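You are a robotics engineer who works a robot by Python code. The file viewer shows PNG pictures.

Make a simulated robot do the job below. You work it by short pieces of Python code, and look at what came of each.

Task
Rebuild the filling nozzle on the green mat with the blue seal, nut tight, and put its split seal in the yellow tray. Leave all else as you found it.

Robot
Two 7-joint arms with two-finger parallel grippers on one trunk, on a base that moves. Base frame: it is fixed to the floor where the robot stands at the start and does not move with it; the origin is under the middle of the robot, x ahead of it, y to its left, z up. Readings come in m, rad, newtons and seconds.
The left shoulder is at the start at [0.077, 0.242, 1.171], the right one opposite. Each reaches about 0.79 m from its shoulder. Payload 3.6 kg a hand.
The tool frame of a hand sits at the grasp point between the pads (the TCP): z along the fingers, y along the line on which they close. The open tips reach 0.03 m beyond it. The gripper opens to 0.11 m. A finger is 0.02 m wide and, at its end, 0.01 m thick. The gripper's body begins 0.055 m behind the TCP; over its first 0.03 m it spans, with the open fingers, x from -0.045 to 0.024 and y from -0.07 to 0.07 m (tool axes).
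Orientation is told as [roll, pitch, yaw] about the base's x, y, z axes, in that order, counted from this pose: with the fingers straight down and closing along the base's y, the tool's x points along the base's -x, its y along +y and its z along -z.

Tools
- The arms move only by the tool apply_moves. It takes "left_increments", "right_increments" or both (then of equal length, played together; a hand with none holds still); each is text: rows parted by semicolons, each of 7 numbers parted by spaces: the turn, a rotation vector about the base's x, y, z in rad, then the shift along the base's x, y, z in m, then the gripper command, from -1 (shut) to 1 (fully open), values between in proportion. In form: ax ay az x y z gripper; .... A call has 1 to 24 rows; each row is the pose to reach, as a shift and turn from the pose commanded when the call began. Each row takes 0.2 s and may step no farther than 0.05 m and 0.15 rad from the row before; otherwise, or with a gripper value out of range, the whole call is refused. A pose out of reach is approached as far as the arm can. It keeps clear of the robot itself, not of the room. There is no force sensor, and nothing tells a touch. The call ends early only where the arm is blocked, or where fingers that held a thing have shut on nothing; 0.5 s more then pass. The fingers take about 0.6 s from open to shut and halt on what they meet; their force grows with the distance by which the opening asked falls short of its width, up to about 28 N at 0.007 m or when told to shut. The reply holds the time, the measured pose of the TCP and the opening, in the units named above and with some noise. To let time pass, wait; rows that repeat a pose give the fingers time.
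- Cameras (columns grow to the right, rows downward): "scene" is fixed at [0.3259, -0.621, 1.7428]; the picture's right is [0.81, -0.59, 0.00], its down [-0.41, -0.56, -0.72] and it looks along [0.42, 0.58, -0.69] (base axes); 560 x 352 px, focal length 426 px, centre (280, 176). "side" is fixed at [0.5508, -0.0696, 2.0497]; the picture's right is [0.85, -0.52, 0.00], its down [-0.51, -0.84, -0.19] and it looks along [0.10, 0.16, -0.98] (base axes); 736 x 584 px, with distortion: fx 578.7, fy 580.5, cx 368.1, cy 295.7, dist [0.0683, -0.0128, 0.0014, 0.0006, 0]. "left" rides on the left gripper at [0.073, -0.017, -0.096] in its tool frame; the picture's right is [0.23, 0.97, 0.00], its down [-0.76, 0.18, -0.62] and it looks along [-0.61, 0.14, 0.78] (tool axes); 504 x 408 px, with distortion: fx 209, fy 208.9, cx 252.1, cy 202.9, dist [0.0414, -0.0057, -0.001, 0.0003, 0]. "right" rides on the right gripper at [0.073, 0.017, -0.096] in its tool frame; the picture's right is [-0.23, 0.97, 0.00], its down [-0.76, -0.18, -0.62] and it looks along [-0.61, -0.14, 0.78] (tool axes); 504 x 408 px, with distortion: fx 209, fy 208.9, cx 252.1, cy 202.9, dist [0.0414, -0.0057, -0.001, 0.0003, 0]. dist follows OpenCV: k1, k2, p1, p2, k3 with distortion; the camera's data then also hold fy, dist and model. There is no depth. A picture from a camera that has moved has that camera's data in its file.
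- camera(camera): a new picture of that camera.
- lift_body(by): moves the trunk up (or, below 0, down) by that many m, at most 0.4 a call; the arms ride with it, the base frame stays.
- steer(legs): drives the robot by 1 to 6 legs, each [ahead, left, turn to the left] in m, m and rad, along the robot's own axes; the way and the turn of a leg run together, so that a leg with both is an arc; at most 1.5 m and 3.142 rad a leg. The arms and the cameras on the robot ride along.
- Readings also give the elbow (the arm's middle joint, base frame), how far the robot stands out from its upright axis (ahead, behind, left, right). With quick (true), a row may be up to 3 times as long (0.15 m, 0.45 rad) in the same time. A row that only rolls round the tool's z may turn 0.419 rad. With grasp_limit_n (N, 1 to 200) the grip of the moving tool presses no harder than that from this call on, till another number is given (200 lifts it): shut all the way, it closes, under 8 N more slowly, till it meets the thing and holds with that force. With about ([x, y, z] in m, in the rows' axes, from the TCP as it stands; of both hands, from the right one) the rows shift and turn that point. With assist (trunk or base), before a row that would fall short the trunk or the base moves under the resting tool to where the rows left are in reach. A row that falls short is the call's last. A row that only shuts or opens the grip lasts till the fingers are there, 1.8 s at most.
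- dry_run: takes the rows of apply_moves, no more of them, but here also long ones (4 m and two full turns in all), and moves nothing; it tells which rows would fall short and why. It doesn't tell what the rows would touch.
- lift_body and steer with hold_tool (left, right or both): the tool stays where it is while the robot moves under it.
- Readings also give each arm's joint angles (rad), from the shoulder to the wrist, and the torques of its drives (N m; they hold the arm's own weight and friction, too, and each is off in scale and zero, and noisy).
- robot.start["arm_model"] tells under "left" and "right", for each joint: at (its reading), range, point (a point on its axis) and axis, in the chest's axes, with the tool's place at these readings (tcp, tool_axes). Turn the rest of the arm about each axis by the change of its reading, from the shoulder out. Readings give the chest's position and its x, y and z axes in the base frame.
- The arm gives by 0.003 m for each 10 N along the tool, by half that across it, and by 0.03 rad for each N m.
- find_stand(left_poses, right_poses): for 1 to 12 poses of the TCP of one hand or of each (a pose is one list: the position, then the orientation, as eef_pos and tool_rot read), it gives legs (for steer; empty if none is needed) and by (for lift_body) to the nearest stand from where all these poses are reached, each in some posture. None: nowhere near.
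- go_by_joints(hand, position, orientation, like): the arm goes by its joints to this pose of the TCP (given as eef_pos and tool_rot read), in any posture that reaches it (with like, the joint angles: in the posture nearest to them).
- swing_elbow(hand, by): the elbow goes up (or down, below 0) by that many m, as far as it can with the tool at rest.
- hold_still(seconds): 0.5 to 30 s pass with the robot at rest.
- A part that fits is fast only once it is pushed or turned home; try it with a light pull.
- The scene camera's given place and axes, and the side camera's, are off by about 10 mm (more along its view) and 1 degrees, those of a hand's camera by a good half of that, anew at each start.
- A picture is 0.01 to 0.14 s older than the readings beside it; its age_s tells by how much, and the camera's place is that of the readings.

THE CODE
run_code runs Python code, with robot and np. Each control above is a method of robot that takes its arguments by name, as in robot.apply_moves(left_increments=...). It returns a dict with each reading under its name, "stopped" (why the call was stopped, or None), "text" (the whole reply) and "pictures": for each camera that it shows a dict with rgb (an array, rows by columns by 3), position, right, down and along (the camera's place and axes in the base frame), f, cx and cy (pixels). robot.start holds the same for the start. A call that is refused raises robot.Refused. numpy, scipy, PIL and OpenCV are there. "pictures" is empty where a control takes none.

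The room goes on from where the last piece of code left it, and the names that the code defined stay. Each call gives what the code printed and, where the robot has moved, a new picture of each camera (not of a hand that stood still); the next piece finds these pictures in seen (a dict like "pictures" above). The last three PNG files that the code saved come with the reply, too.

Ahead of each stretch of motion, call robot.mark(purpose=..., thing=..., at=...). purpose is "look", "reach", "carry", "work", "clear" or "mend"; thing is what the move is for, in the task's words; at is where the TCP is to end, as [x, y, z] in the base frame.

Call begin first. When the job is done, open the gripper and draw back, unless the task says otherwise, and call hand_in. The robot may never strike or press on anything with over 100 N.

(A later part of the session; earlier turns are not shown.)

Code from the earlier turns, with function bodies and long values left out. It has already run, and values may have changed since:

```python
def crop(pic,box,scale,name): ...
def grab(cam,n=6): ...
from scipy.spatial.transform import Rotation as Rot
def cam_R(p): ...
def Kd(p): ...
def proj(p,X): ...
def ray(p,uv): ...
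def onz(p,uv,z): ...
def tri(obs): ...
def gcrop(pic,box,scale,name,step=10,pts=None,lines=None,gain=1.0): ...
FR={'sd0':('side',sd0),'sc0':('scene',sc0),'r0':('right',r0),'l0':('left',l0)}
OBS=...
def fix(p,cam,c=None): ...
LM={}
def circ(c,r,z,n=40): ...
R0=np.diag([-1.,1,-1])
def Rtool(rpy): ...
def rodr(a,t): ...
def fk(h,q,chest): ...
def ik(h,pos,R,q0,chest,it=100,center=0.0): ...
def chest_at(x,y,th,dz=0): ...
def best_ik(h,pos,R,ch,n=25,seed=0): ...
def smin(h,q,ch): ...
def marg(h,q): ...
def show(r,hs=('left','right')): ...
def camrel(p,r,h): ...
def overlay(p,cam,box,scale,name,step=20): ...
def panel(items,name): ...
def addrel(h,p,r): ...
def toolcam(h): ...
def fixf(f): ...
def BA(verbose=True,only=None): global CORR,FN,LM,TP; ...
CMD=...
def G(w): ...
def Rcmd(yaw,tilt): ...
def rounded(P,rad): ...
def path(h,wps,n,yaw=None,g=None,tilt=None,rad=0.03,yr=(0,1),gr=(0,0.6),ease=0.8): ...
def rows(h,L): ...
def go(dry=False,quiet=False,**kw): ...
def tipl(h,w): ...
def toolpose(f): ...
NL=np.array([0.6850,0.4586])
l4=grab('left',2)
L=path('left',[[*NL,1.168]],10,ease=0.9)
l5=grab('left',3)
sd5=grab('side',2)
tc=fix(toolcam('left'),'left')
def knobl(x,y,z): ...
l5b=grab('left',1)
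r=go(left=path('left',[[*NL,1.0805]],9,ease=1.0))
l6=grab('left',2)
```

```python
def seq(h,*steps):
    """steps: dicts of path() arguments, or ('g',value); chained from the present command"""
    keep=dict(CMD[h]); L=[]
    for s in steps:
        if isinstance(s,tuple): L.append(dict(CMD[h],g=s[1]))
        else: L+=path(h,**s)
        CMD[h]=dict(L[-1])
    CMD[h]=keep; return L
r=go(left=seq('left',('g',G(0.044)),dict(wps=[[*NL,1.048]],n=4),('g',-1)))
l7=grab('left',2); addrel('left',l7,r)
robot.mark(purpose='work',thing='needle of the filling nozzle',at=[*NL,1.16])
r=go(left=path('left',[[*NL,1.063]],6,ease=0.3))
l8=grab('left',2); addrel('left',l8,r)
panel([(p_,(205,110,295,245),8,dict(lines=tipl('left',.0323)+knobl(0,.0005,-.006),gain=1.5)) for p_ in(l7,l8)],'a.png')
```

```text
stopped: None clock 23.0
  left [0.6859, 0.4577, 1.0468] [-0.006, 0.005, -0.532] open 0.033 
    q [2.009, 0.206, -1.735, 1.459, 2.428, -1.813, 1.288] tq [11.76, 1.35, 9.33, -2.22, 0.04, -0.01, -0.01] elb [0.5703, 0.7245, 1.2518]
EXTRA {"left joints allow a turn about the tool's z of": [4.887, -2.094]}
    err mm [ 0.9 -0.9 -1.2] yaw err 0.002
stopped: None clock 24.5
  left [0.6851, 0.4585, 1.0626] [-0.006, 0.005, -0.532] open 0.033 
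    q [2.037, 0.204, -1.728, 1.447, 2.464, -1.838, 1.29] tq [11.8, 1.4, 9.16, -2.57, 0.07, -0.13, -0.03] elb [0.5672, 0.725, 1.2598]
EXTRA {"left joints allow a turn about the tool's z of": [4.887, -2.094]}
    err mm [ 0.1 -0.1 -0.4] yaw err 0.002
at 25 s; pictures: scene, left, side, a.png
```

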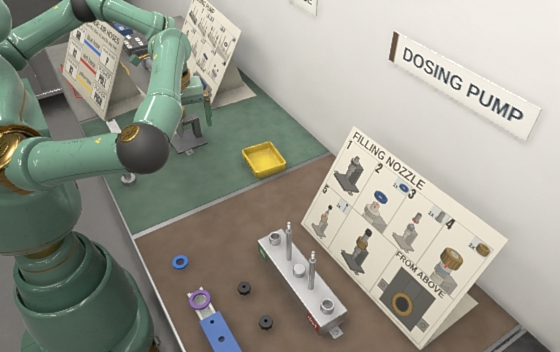

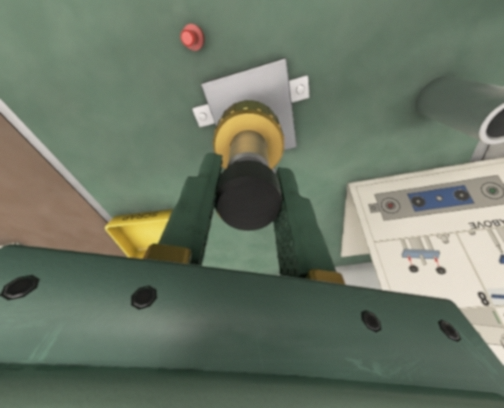

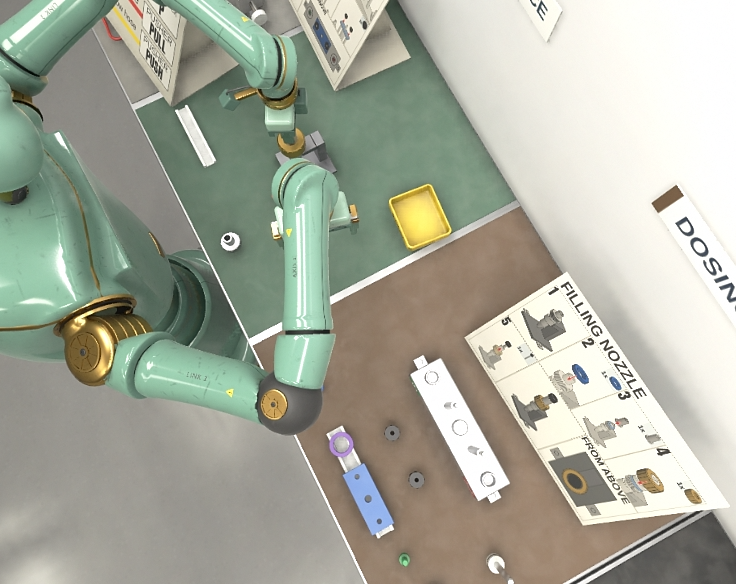

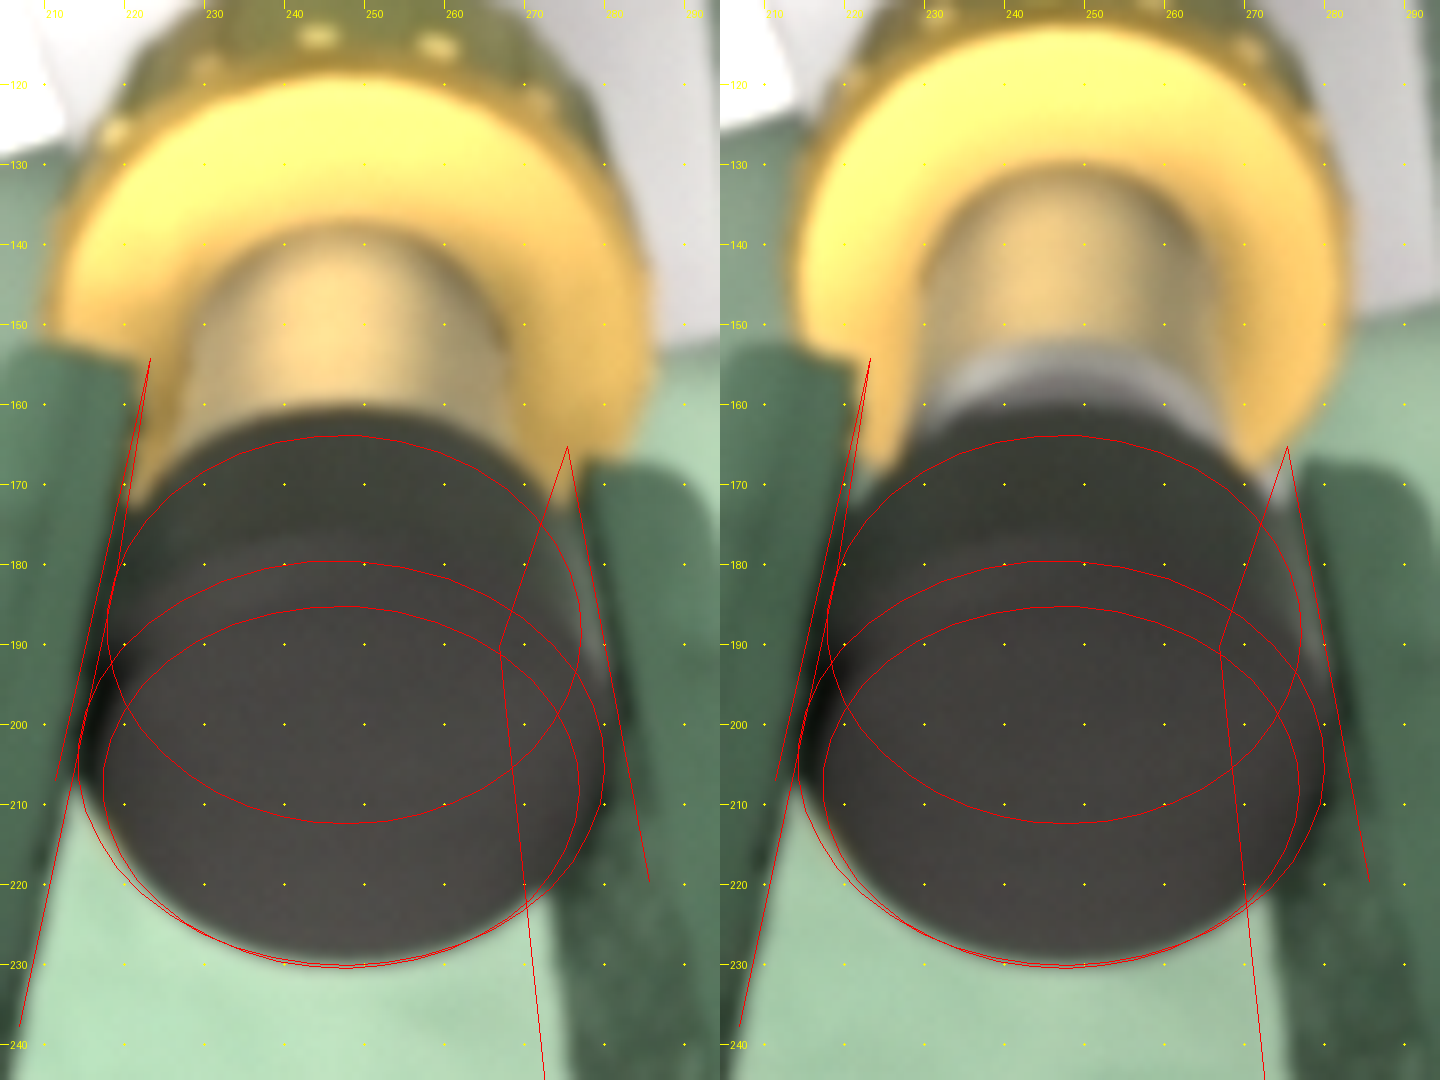

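```python
r=go(left=path('left',[[*NL,1.160]],16,ease=0.4))
l9=grab('left',3); addrel('left',l9,r); sd9=grab('side',3)
panel([(l9,(205,90,295,245),7,dict(lines=tipl('left',.0323)+knobl(0,.0005,-.006),gain=1.2)),(sd9,(260,85,315,165),12)],'a.png')
```

```text
stopped: None clock 28.0
  left [0.6858, 0.4582, 1.1594] [-0.006, 0.004, -0.532] open 0.033 
    q [2.222, 0.162, -1.707, 1.297, 2.733, -2.032, 1.3] tq [11.47, 2.3, 8.13, -3.27, 0.04, -0.05, 0.0] elb [0.5471, 0.7103, 1.3124]
EXTRA {"left joints allow a turn about the tool's z of": [4.887, -1.92]}
    err mm [ 0.8 -0.4 -0.6] yaw err 0.002
at 28 s; pictures: scene, left, side, a.png
```

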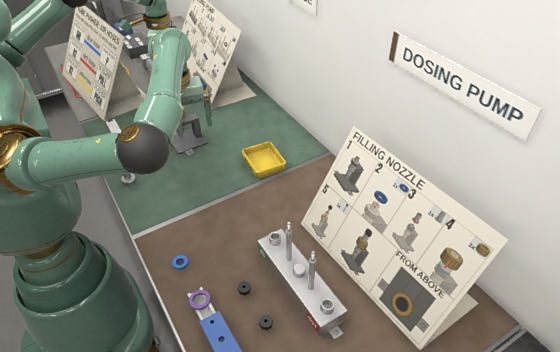

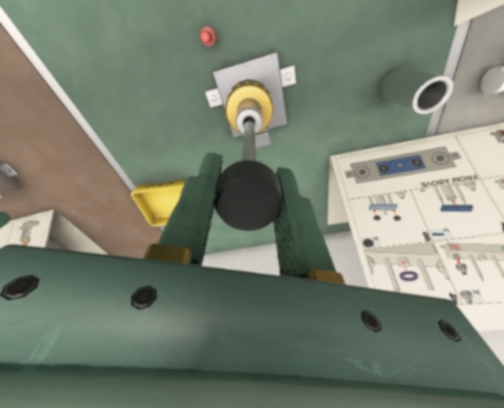

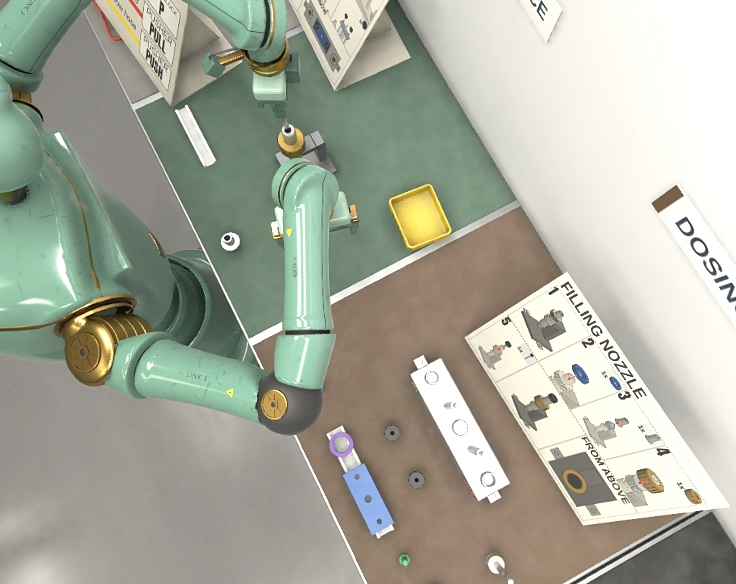

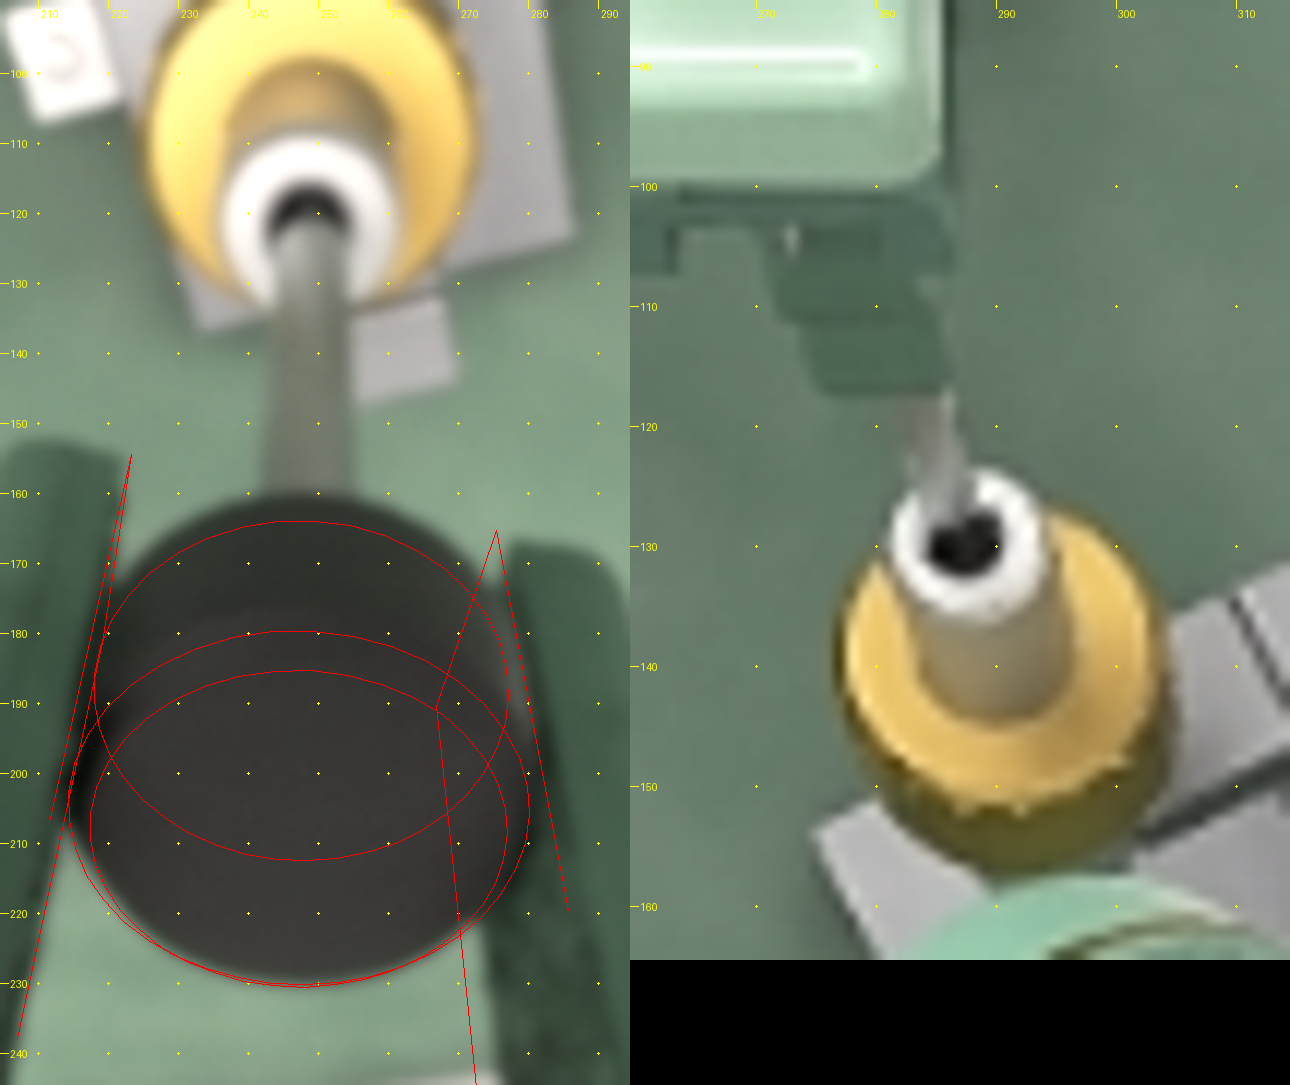

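```python
BA(only=['knob','slv','gc','blue','tabl','tabr'])
NR=np.array([0.6845,0.4583])
PARK=[0.535,0.65,1.115]
LL=path('left',[[*NL,1.172],[0.62,0.545,1.165],PARK],11,yaw=-0.15,yr=(0.2,1),rad=[0.008,0.05])
LR=path('right',[[*NR,1.10],[*NR,1.003]],14,g=G(0.078),gr=(0,0.5),rad=0.04)
LR=[dict(CMD['right'])]*4+LR; LL=LL+[LL[-1]]*(len(LR)-len(LL))
print([round(float(np.linalg.norm(a_['p'][:2]-b_['p'][:2])),3) for a_,b_ in zip(LL,LR)])
print(np.array([w['p'] for w in LR]).round(3)[-8:], np.array([w['p'] for w in LL]).round(3)[:4])
go(left=LL,right=LR,dry=True)
```

```text
tips left [[-0.2, 0.0], [-0.1, 0.1], [0.1, -0.4], [-0.3, 0.3]]
tips right [[0.1, 0.3], [0.1, 0.1], [-0.2, 0.2], [-0.1, -0.7]]
sd0 rms 0.19 {} 
sc0 rms 0.22 {} 
r0 rms 0.25 {'n1': [0.1, 0.9]} [ 0.0037  0.     -0.0008 -0.0001  0.0003  0.    ]
l0 rms 0.22 {} [ 0.0006 -0.0006  0.0001  0.0003  0.0001 -0.0003]
r1 rms 0.19 {} [-0.0002 -0.0005 -0.0016  0.0002  0.     -0.0002]
l1 rms 0.22 {} [ 0.0014 -0.0012 -0.0012  0.0007  0.0003  0.0002]
l2 rms 0.14 {} [-0.0005 -0.0009  0.0001  0.0002  0.0003  0.0001]
r2 rms 0.17 {} [-0.0033 -0.0004  0.0005  0.     -0.0004 -0.0002]
l3 rms 0.1 {} [ 0.0007  0.0002 -0.0001 -0.0003 -0.0004  0.0002]
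l5 rms 0.13 {} [-0.0015  0.0007  0.0002 -0.0002 -0.0003  0.0001]
TP [0.0097 0.0555 0.0284] [0.0002 0.0005 0.0024]
side [-0.0004  0.0087  0.0043  0.0033  0.0003 -0.0216] [0.0025 0.0032 0.0014 0.0038 0.0032 0.0031]
scene [-0.0036  0.0207  0.0022  0.007   0.0021 -0.009 ] [0.002  0.0024 0.0023 0.0029 0.0029 0.0031]
right [ 0.0015 -0.0065 -0.0103 -0.006  -0.0021 -0.0044] [0.0029 0.0021 0.0018 0.0004 0.0016 0.0022]
left [ 0.0068 -0.0042 -0.0028  0.0031 -0.0031  0.01  ] [0.0024 0.002  0.0016 0.0004 0.0015 0.0022]
tabr [0.6797 0.3967 0.8678] [0.0008 0.0006 0.0026]
knob [0.6854 0.4584 1.0536] [0.0008 0.0005 0.0027]
gc [0.4045 0.1825 0.8629] [0.0008 0.0006 0.0027]
blue [0.4704 0.025  0.8705] [0.0008 0.0006 0.0028]
slv [0.6852 0.4584 1.0339] [0.0008 0.0006 0.003 ]
tabl [0.6871 0.5196 0.8678] [0.0008 0.0007 0.0027]
[0.24, 0.252, 0.268, 0.29, 0.307, 0.318, 0.325, 0.326, 0.323, 0.313, 0.297, 0.273, 0.253, 0.244, 0.243, 0.243, 0.243, 0.243]
[[0.665 0.383 1.106]
 [0.673 0.414 1.104]
 [0.68  0.443 1.096]
 [0.684 0.457 1.073]
 [0.684 0.458 1.047]
 [0.684 0.458 1.027]
 [0.684 0.458 1.011]
 [0.684 0.458 1.003]] [[0.684 0.46  1.169]
 [0.674 0.474 1.171]
 [0.659 0.493 1.169]
 [0.641 0.517 1.167]]
dry: every row is in reach
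at 28 s; pictures: scene, side
```

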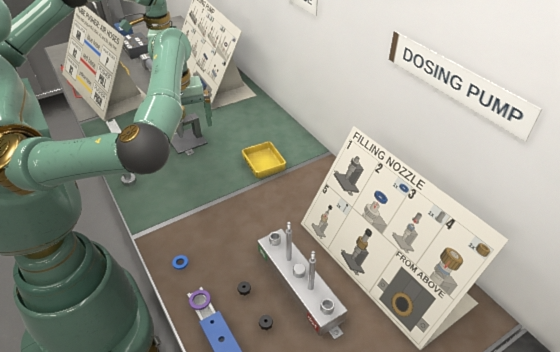

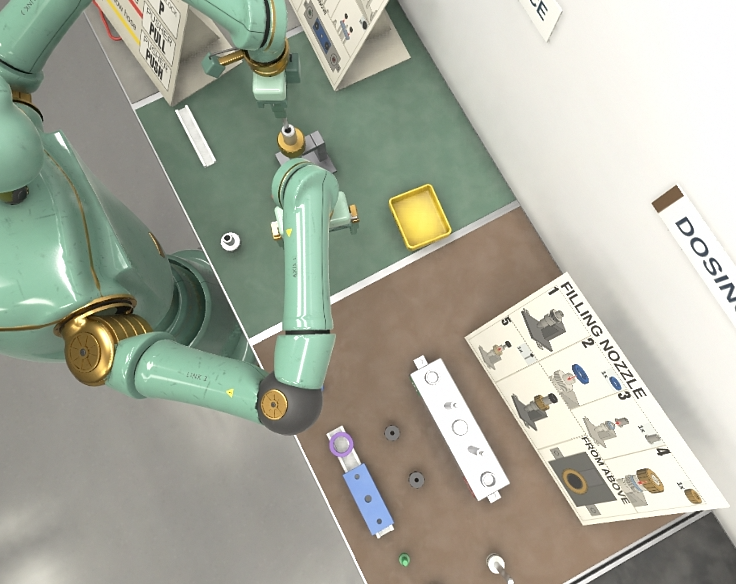

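```python
robot.mark(purpose='carry',thing='needle of the filling nozzle',at=PARK)
r=go(left=path('left',[[*NL,1.174],[0.62,0.545,1.165],PARK],10,yaw=-0.15,yr=(0.2,1),rad=[0.008,0.05],ease=0.9))
robot.mark(purpose='reach',thing='nut of the filling nozzle',at=[*NR,1.003])
r=go(right=path('right',[[*NR,1.10],[*NR,1.003]],13,g=G(0.078),gr=(0,0.5),rad=0.04,ease=0.9))
r3=grab('right',3); addrel('right',r3,r); l10=grab('left',3); addrel('left',l10,r)
overlay(r3,'right',(170,20,370,250),5,'a.png',10)
overlay(l10,'left',(20,130,170,270),7,'b.png',10)
```

```text
stopped: None clock 30.4
  left [0.5365, 0.6479, 1.1147] [0.002, 0.0, -0.15] open 0.033 
    q [2.428, 0.922, -1.831, 2.288, 2.676, -1.871, 1.782] tq [7.33, -3.22, 7.32, -3.97, 0.08, -0.1, 0.06] elb [0.442, 0.9232, 1.3]
EXTRA {"left joints allow a turn about the tool's z of": [5.236, -1.571]}
    err mm [ 1.5 -2.1 -0.3] yaw err 0.0
stopped: None clock 33.5
  right [0.6846, 0.4582, 1.002] [-0.005, -0.002, 1.265] open 0.0768 
    q [1.833, 0.124, -1.634, 1.408, -2.061, 1.862, 2.531] tq [15.48, 0.7, 8.12, -0.38, -0.04, 0.0, 0.04] elb [0.5649, 0.197, 1.1997]
EXTRA {"right joints allow a turn about the tool's z of": [0.524, -5.585]}
    err mm [ 0.1 -0.1 -1. ] yaw err -0.001
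a.png {'red': [320.6, 42.8], 'pnr': [264.7, 56.0], 'pnl': [300.7, 148.4], 'pfr': [175.6, 112.5], 'tabr': [226.5, 62.4], 'cBf': [205.7, 234.3], 'slv': [260.5, 240.2], 'tabl': [278.2, 167.8], 'pfl': [225.6, 182.8]}
b.png {'red': [89.3, 138.5], 'pnr': [102.6, 153.6], 'pnl': [164.3, 161.2], 'pfr': [119.0, 201.3], 'tabr': [101.7, 169.5], 'knob': [69.6, 260.8], 'slv': [80.9, 246.7]}
at 33 s; pictures: scene, right, left, side, a.png, b.png
```

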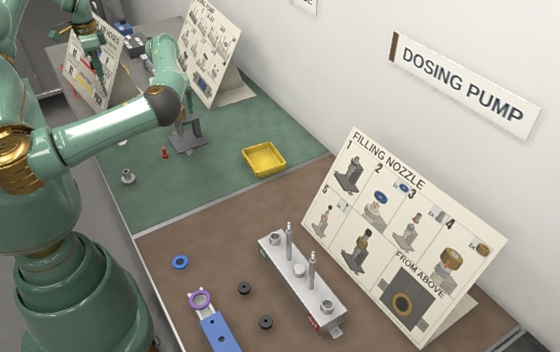

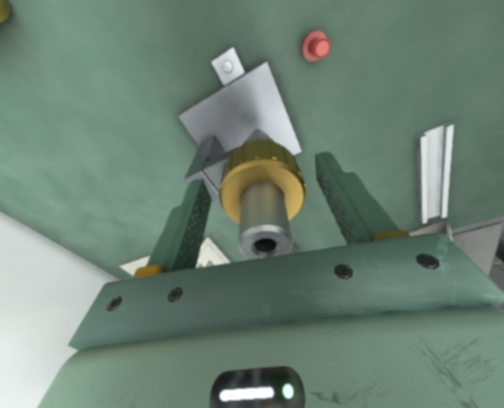

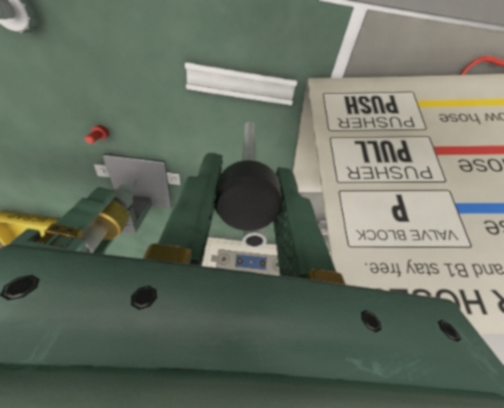

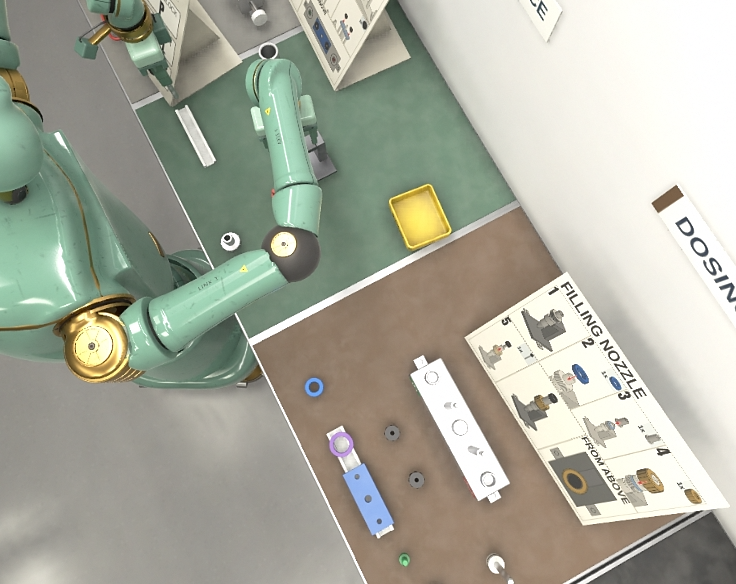

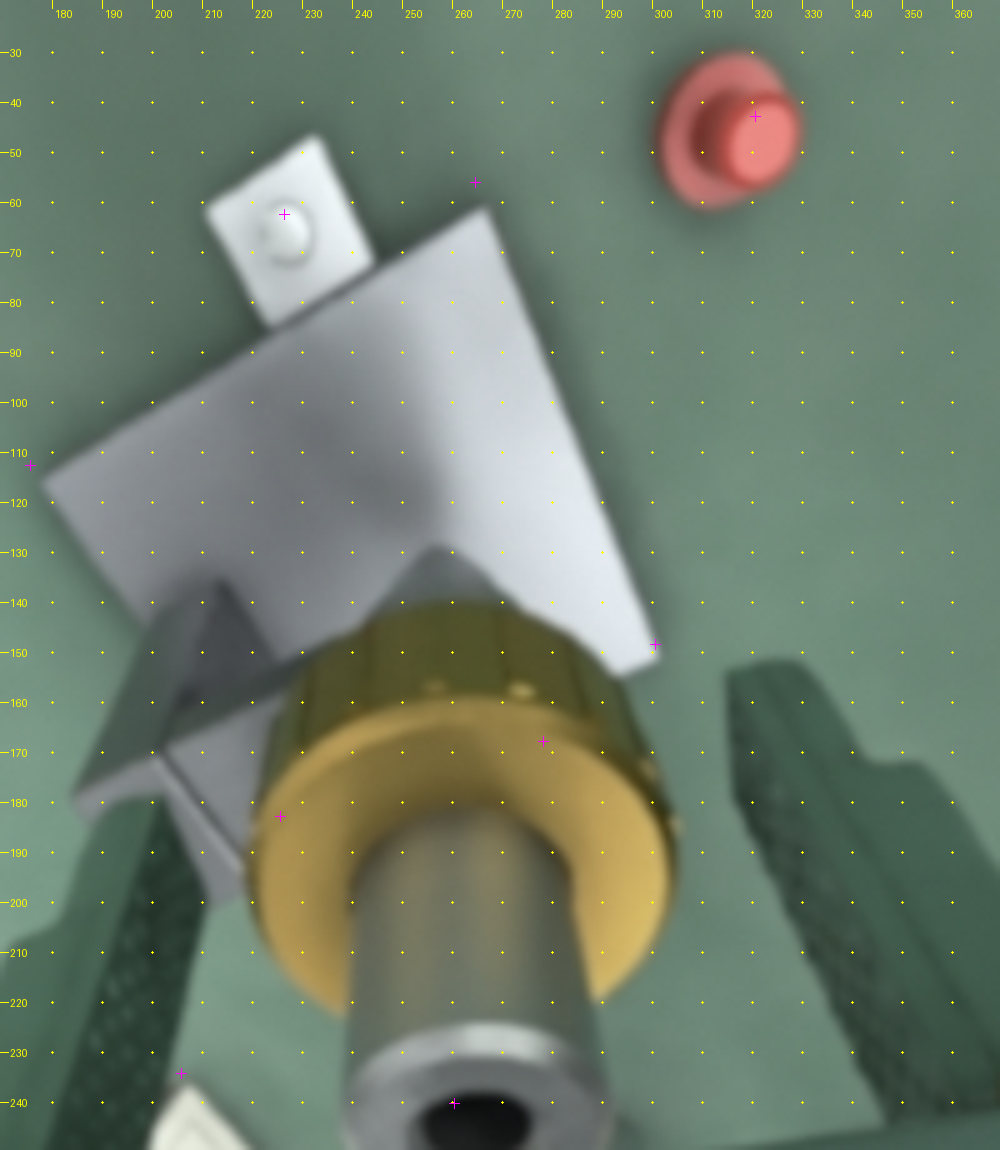

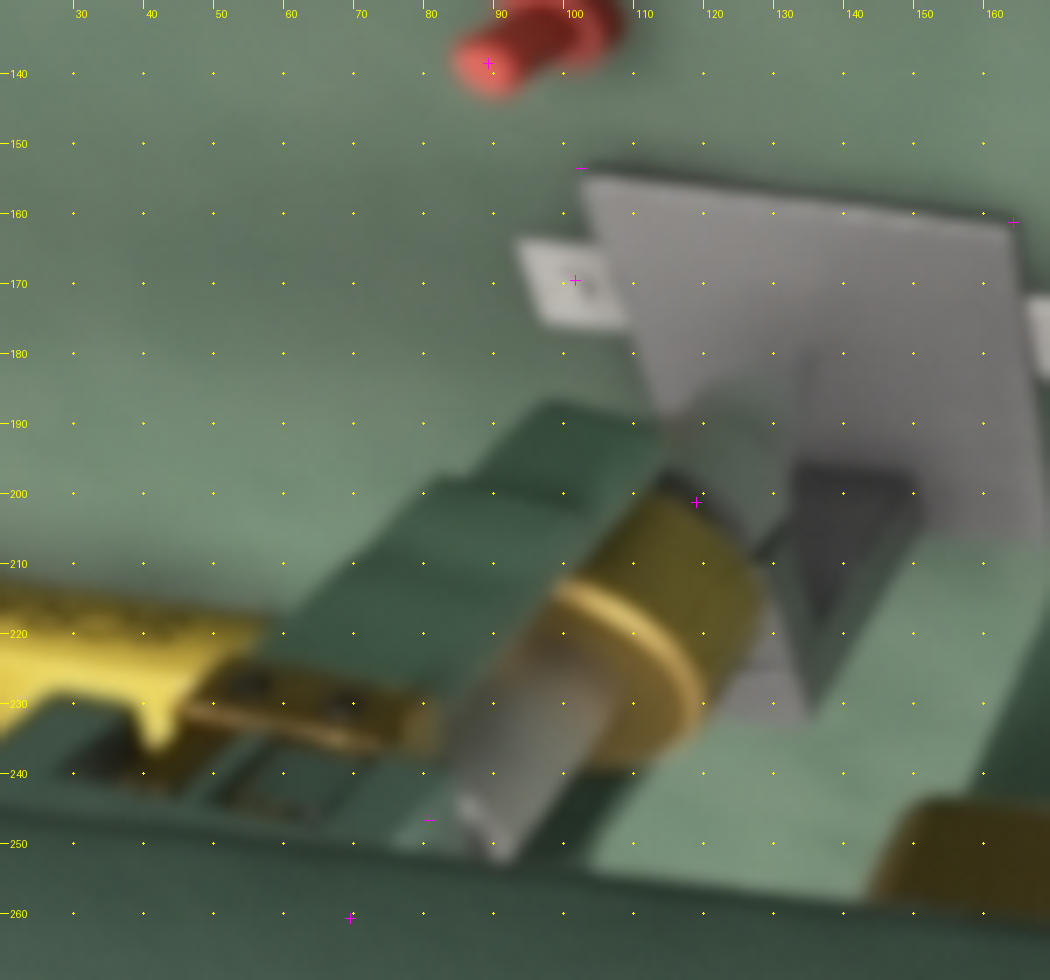

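```python
FR['r3']=('right',r3); FR['l10']=('left',l10)
OBS['r3']=dict(red=(321.9,47.9),pnr=(266.7,60.7),pnl=(301.5,150.9),pfr=(177.7,116.1),tabr=(226.9,66.3),slv=(264.7,245.2))
OBS['l10']=dict(red=(88.6,139.5),pnr=(102.2,154.6),pnl=(164,162),tabr=(101.6,170.4))
BA(only=['knob','slv','gc','blue','tabl','tabr','pnr','cA','cB'])
p,R=toolpose('r3'); print(p,Rot.from_matrix(R@R0).as_euler('xyz'), R.T@(LM['slv']-p))
tr=fix(toolcam('right'),'right')
def nutl(x,y,z): return [proj(tr,circ([x,y],a_,z+b_)) for a_,b_ in[(.025,0),(.0275,.003),(.0275,.027),(.0132,0),(.0065,-.037),(.0132,-.035)]]
gcrop(r3,(180,120,350,265),8,'a.png',lines=tipl('right',.0775)+nutl(0,0,.005),gain=1.3)
print([camrel(p_,r_,'right')[0] for p_,r_ in[(r3,r)]])
```

```text
tips left [[-0.3, 0.0], [-0.1, 0.2], [0.0, -0.5], [-0.4, 0.2]]
tips right [[0.2, 0.3], [0.1, 0.1], [-0.1, 0.3], [-0.1, -0.6]]
sd0 rms 0.19 {} 
sc0 rms 0.23 {} 
r0 rms 0.24 {'n1': [0.1, 0.9]} [ 0.0039  0.0008 -0.0007 -0.0001  0.0003  0.0001]
l0 rms 0.24 {} [ 0.0007 -0.0008  0.0002  0.0004  0.0001 -0.0005]
r1 rms 0.18 {} [ 0.0001 -0.0008 -0.0012  0.0002  0.0001 -0.0001]
l1 rms 0.24 {} [ 0.0016 -0.0001 -0.0008  0.0005  0.0004  0.0003]
l2 rms 0.17 {} [-0.0002 -0.0014  0.0003  0.0002  0.0004  0.    ]
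r2 rms 0.19 {} [-0.0013 -0.001   0.0002  0.0001 -0.0001 -0.0001]
l3 rms 0.11 {} [ 0.0011 -0.0002 -0.0001 -0.0001 -0.0003  0.0002]
l5 rms 0.14 {} [-0.0011  0.0005  0.0003 -0.0001 -0.0004  0.    ]
r3 rms 0.34 {'tabr': [1.0, 0.1]} [-0.0022  0.0004 -0.     -0.0004 -0.0005 -0.0003]
l10 rms 0.14 {} [-0.0012 -0.001  -0.0013  0.0002 -0.0003  0.0001]
TP [0.0099 0.0563 0.0286] [0.0002 0.0004 0.0024]
side [-0.0014  0.0071  0.0051  0.0009  0.0014 -0.0252] [0.0024 0.0029 0.0013 0.0034 0.003  0.0028]
scene [-0.0047  0.0209  0.0027  0.0073  0.0024 -0.0124] [0.002  0.0024 0.0022 0.0029 0.0029 0.0029]
right [ 0.0032 -0.0082 -0.0109 -0.0066 -0.0028 -0.0066] [0.0026 0.0019 0.0017 0.0004 0.0015 0.0021]
left [ 0.0077 -0.0064 -0.0036  0.0027 -0.0031  0.0081] [0.0022 0.0018 0.0015 0.0003 0.0015 0.0021]
pnr [0.6468 0.4113 0.8707] [0.0006 0.0005 0.0026]
tabr [0.6795 0.3973 0.8691] [0.0006 0.0005 0.0026]
knob [0.6845 0.4588 1.0555] [0.0007 0.0004 0.0026]
gc [0.4038 0.1827 0.8638] [0.0007 0.0006 0.0026]
cA [0.7004 0.7434 0.8665] [0.0009 0.0014 0.0029]
cB [1.0342 0.5522 0.867 ] [0.0015 0.0012 0.0029]
blue [0.4698 0.0249 0.8715] [0.0007 0.0006 0.0028]
slv [0.6842 0.4589 1.0361] [0.0005 0.0005 0.0025]
tabl [0.6867 0.5204 0.8691] [0.0007 0.0006 0.0026]
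[0.68469195 0.45884062 1.00289512] [-0.00592224  0.00061465  1.2653981 ] [ 0.00008959  0.0003449  -0.03316318]
[array([ 0.0707,  0.0175, -0.0978])]
at 33 s; pictures: a.png
```

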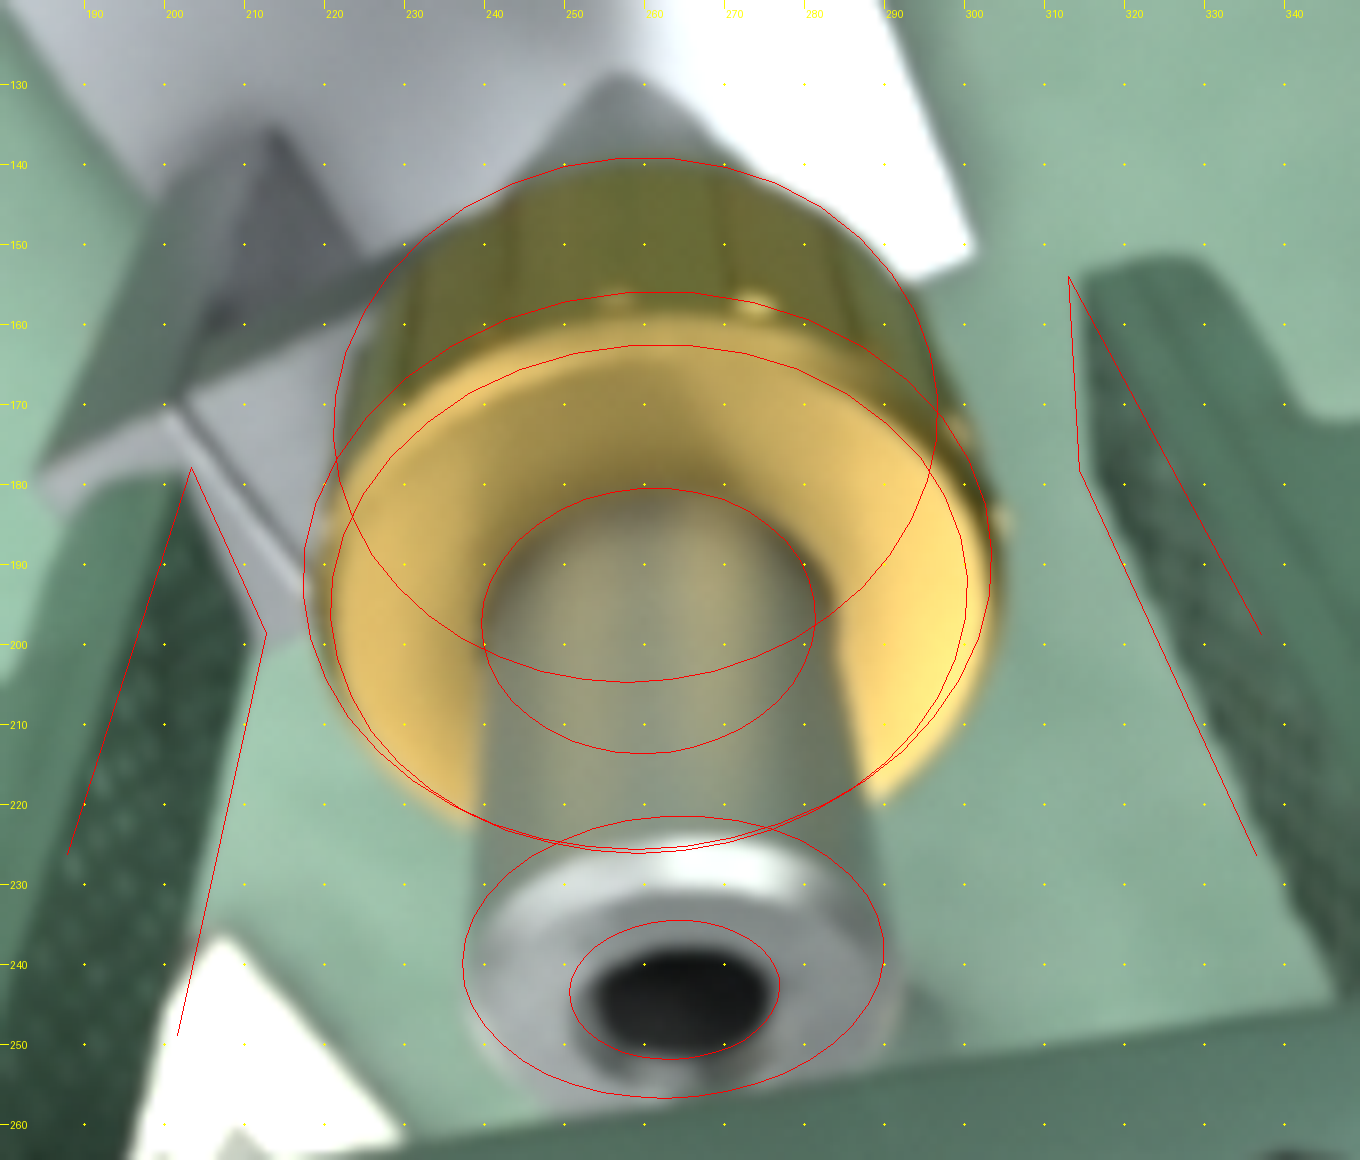

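```python
NR=np.array([0.6841,0.4586])
r=go(right=seq('right',dict(wps=[[*NR,1.002]],n=1,g=G(0.066),gr=(0,1),tilt=[0.005,0.0015,0]),('g',-1)))
CMD['right']['tilt']=np.zeros(3)
r4=grab('right',3); addrel('right',r4,r); Y0=CMD['right']['yaw']
robot.mark(purpose='work',thing='nut of the filling nozzle',at=[*NR,1.006])
r=go(right=path('right',[[*NR,1.0026]],9,yaw=Y0+1.2,ease=0))
r5=grab('right',3); addrel('right',r5,r)
panel([(p_,(200,120,325,265),6,dict(lines=nutl(0,0,.004),gain=1.3)) for p_ in(r4,r5)],'a.png')
```

```text
stopped: None clock 34.5
  right [0.6844, 0.4584, 1.0024] [-0.003, -0.004, 1.265] open 0.0521 
    q [1.829, 0.126, -1.632, 1.412, -2.059, 1.861, 2.532] tq [14.8, 0.53, 8.45, -0.5, -0.21, -0.33, 0.03] elb [0.5637, 0.195, 1.2017]
EXTRA {"right joints allow a turn about the tool's z of": [0.524, -5.585]}
    err mm [ 0.3 -0.2  0.4] yaw err -0.001
stopped: None clock 36.7
  right [0.6845, 0.4587, 1.0039] [-0.003, -0.005, 2.47] open 0.0521 
    q [1.902, 0.113, -1.731, 1.4, -1.916, 1.758, 1.358] tq [14.35, -0.73, 7.94, -0.28, 0.31, -0.07, 0.0] elb [0.5625, 0.1973, 1.2189]
EXTRA {"right joints allow a turn about the tool's z of": [1.745, -4.363]}
    err mm [0.4 0.1 1.3] yaw err 0.004
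at 37 s; pictures: scene, right, side, a.png
```

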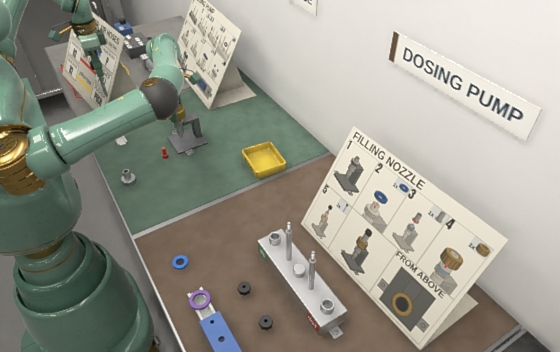

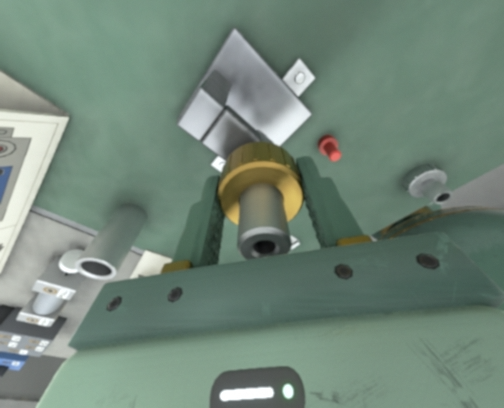

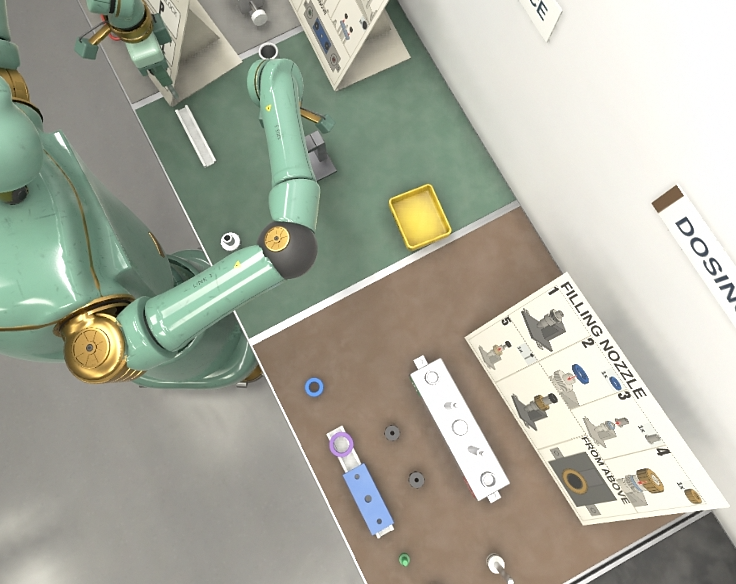

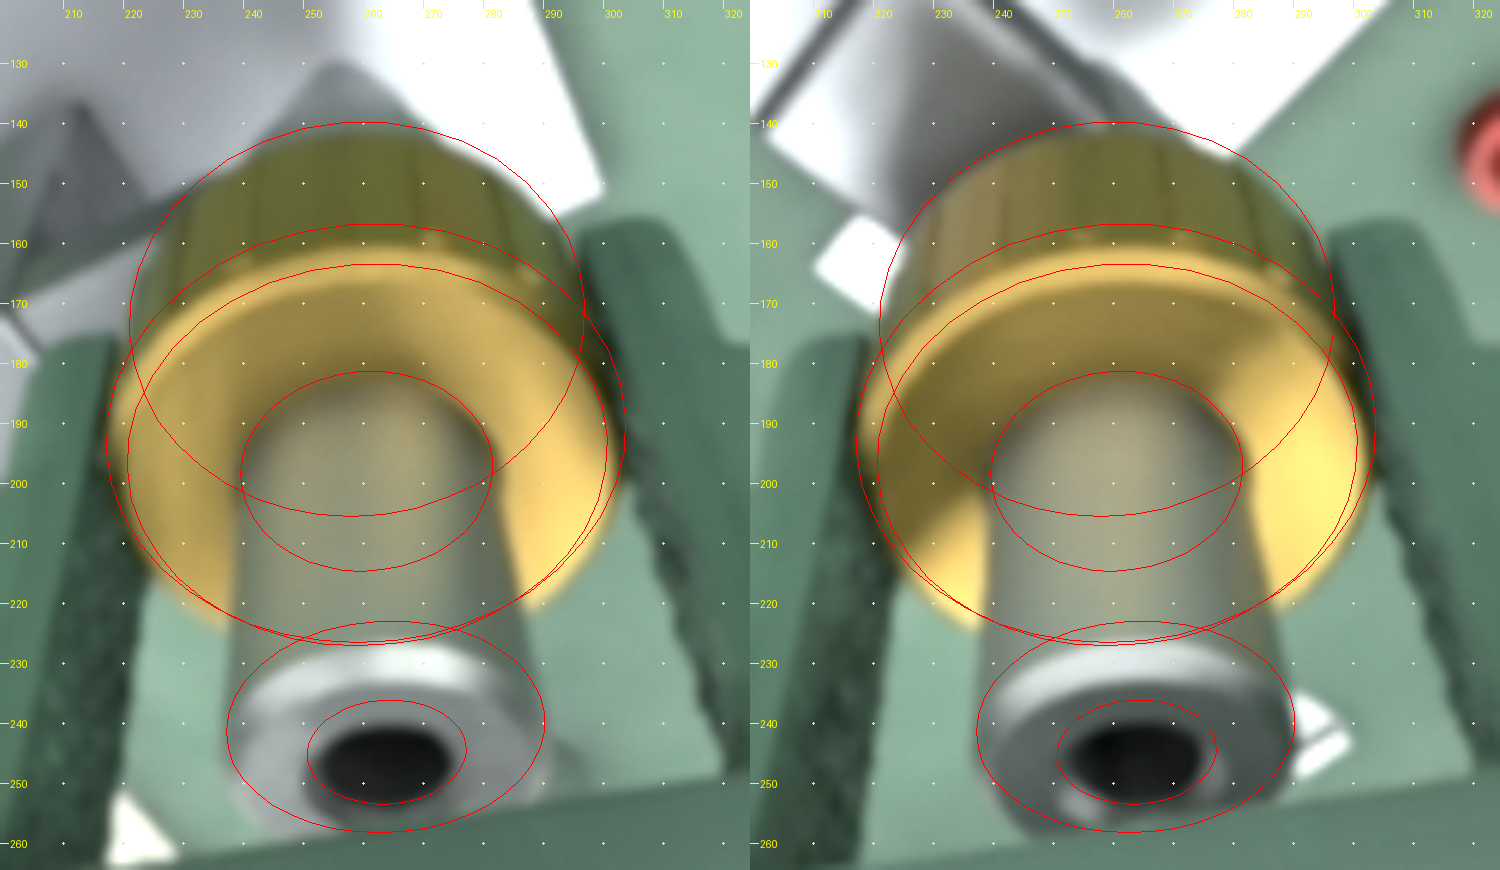

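```python
L=path('right',[[*NR,1.0060]],15,yaw=Y0+5.35,ease=0)
go(right=L,dry=True)
try:
    r=go(right=L)
    r6=grab('right',3); addrel('right',r6,r)
    panel([(p_,(200,120,325,265),6,dict(lines=nutl(0,0,.004),gain=1.3)) for p_ in(r4,r6)],'a.png')
except robot.Refused as e: print('refused',e)
```

```text
dry: every row is in reach
stopped: None clock 40.0
  right [0.6827, 0.4587, 1.0035] [-0.003, -0.003, 0.339] open 0.0521 
    q [2.042, 0.08, -1.918, 1.41, -1.67, 1.573, -2.749] tq [16.92, 2.43, 8.56, -3.22, -0.42, -0.51, -0.08] elb [0.5519, 0.2062, 1.2579]
EXTRA {"right joints allow a turn about the tool's z of": [6.109, -0.175]}
    err mm [-1.4  0.1 -2.5] yaw err 0.006
at 40 s; pictures: scene, right, side, a.png
```

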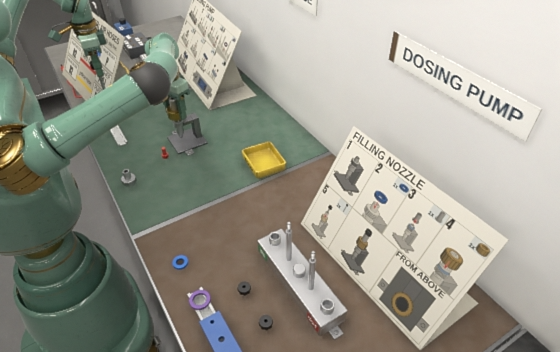

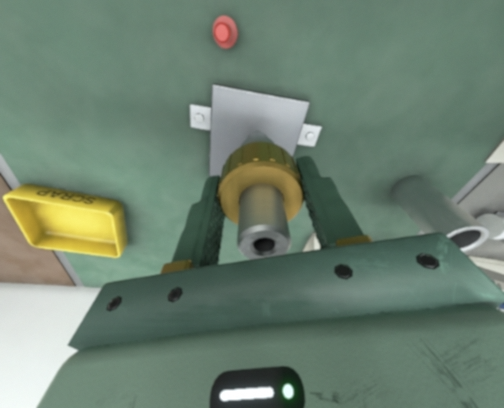

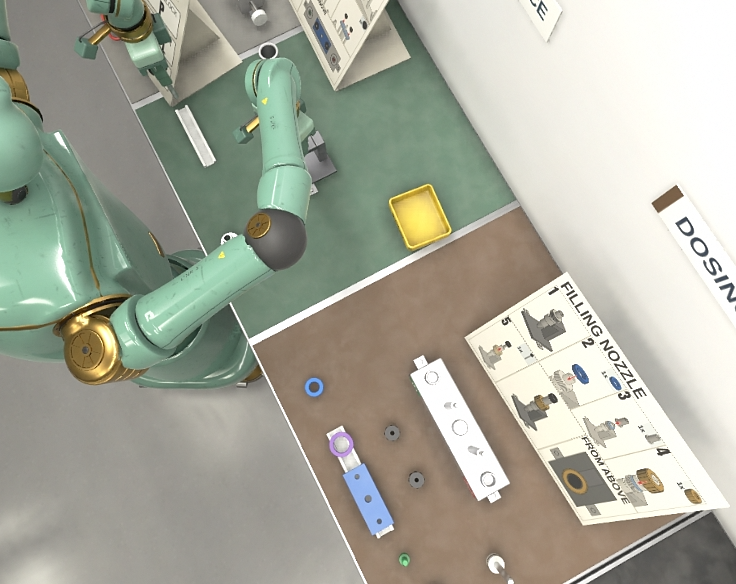

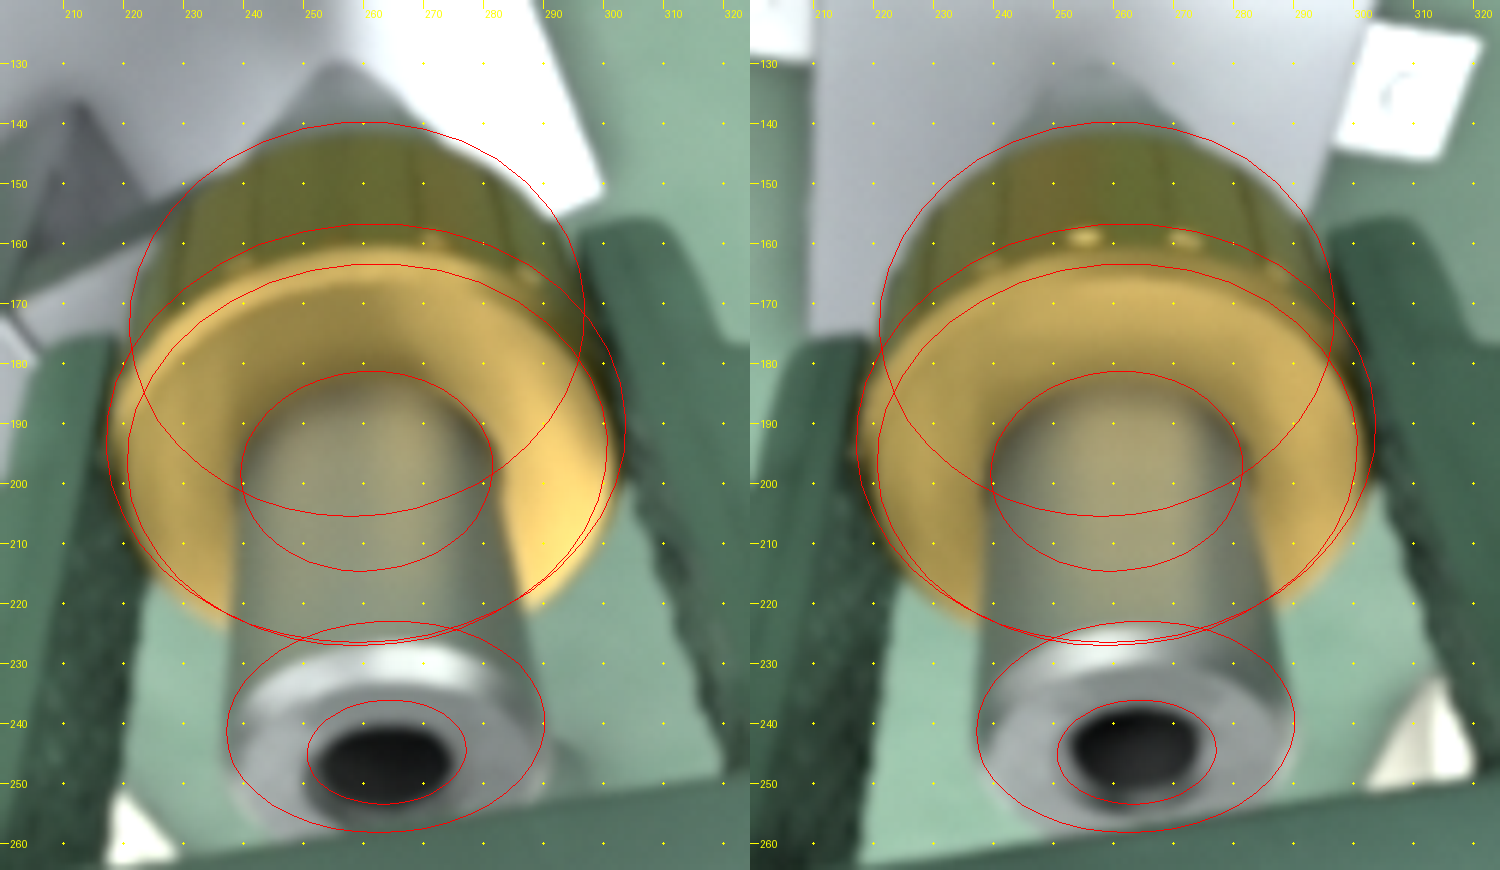

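```python
Y1=Y0-0.25
r=go(right=seq('right',dict(wps=[[*NR,1.0036]],n=1,g=-1),('g',G(0.07)),dict(wps=[[*NR,1.0036]],n=14,yaw=Y1,ease=0),dict(wps=[[*NR,1.0036]],n=1),('g',-1)))
r7=grab('right',3); addrel('right',r7,r)
r=go(right=path('right',[[*NR,1.0062]],9,yaw=Y1+2.7,ease=0))
r8=grab('right',3); addrel('right',r8,r)
panel([(p_,(200,120,325,265),6,dict(lines=nutl(0,0,.004),gain=1.3)) for p_ in(r7,r8)],'a.png')
```

```text
stopped: None clock 44.8
  right [0.6836, 0.4589, 1.0028] [0.002, -0.008, 1.015] open 0.0535 
    q [1.819, 0.127, -1.616, 1.414, -2.077, 1.873, 2.779] tq [16.13, 0.21, 8.58, -1.09, -0.39, -0.27, 0.03] elb [0.5642, 0.194, 1.1946]
EXTRA {"right joints allow a turn about the tool's z of": [0.524, -5.76]}
    err mm [-0.5  0.3 -0.8] yaw err -0.001
stopped: None clock 47.0
  right [0.6851, 0.4596, 1.0049] [0.002, -0.009, -2.562] open 0.0535 
    q [1.969, 0.094, -1.82, 1.395, -1.801, 1.682, 0.12] tq [17.94, 1.66, 8.7, -1.99, -0.36, 0.1, -0.05] elb [0.5569, 0.2025, 1.2378]
EXTRA {"right joints allow a turn about the tool's z of": [2.967, -3.142]}
    err mm [ 1.   1.  -1.3] yaw err 0.005
at 47 s; pictures: scene, right, side, a.png
```

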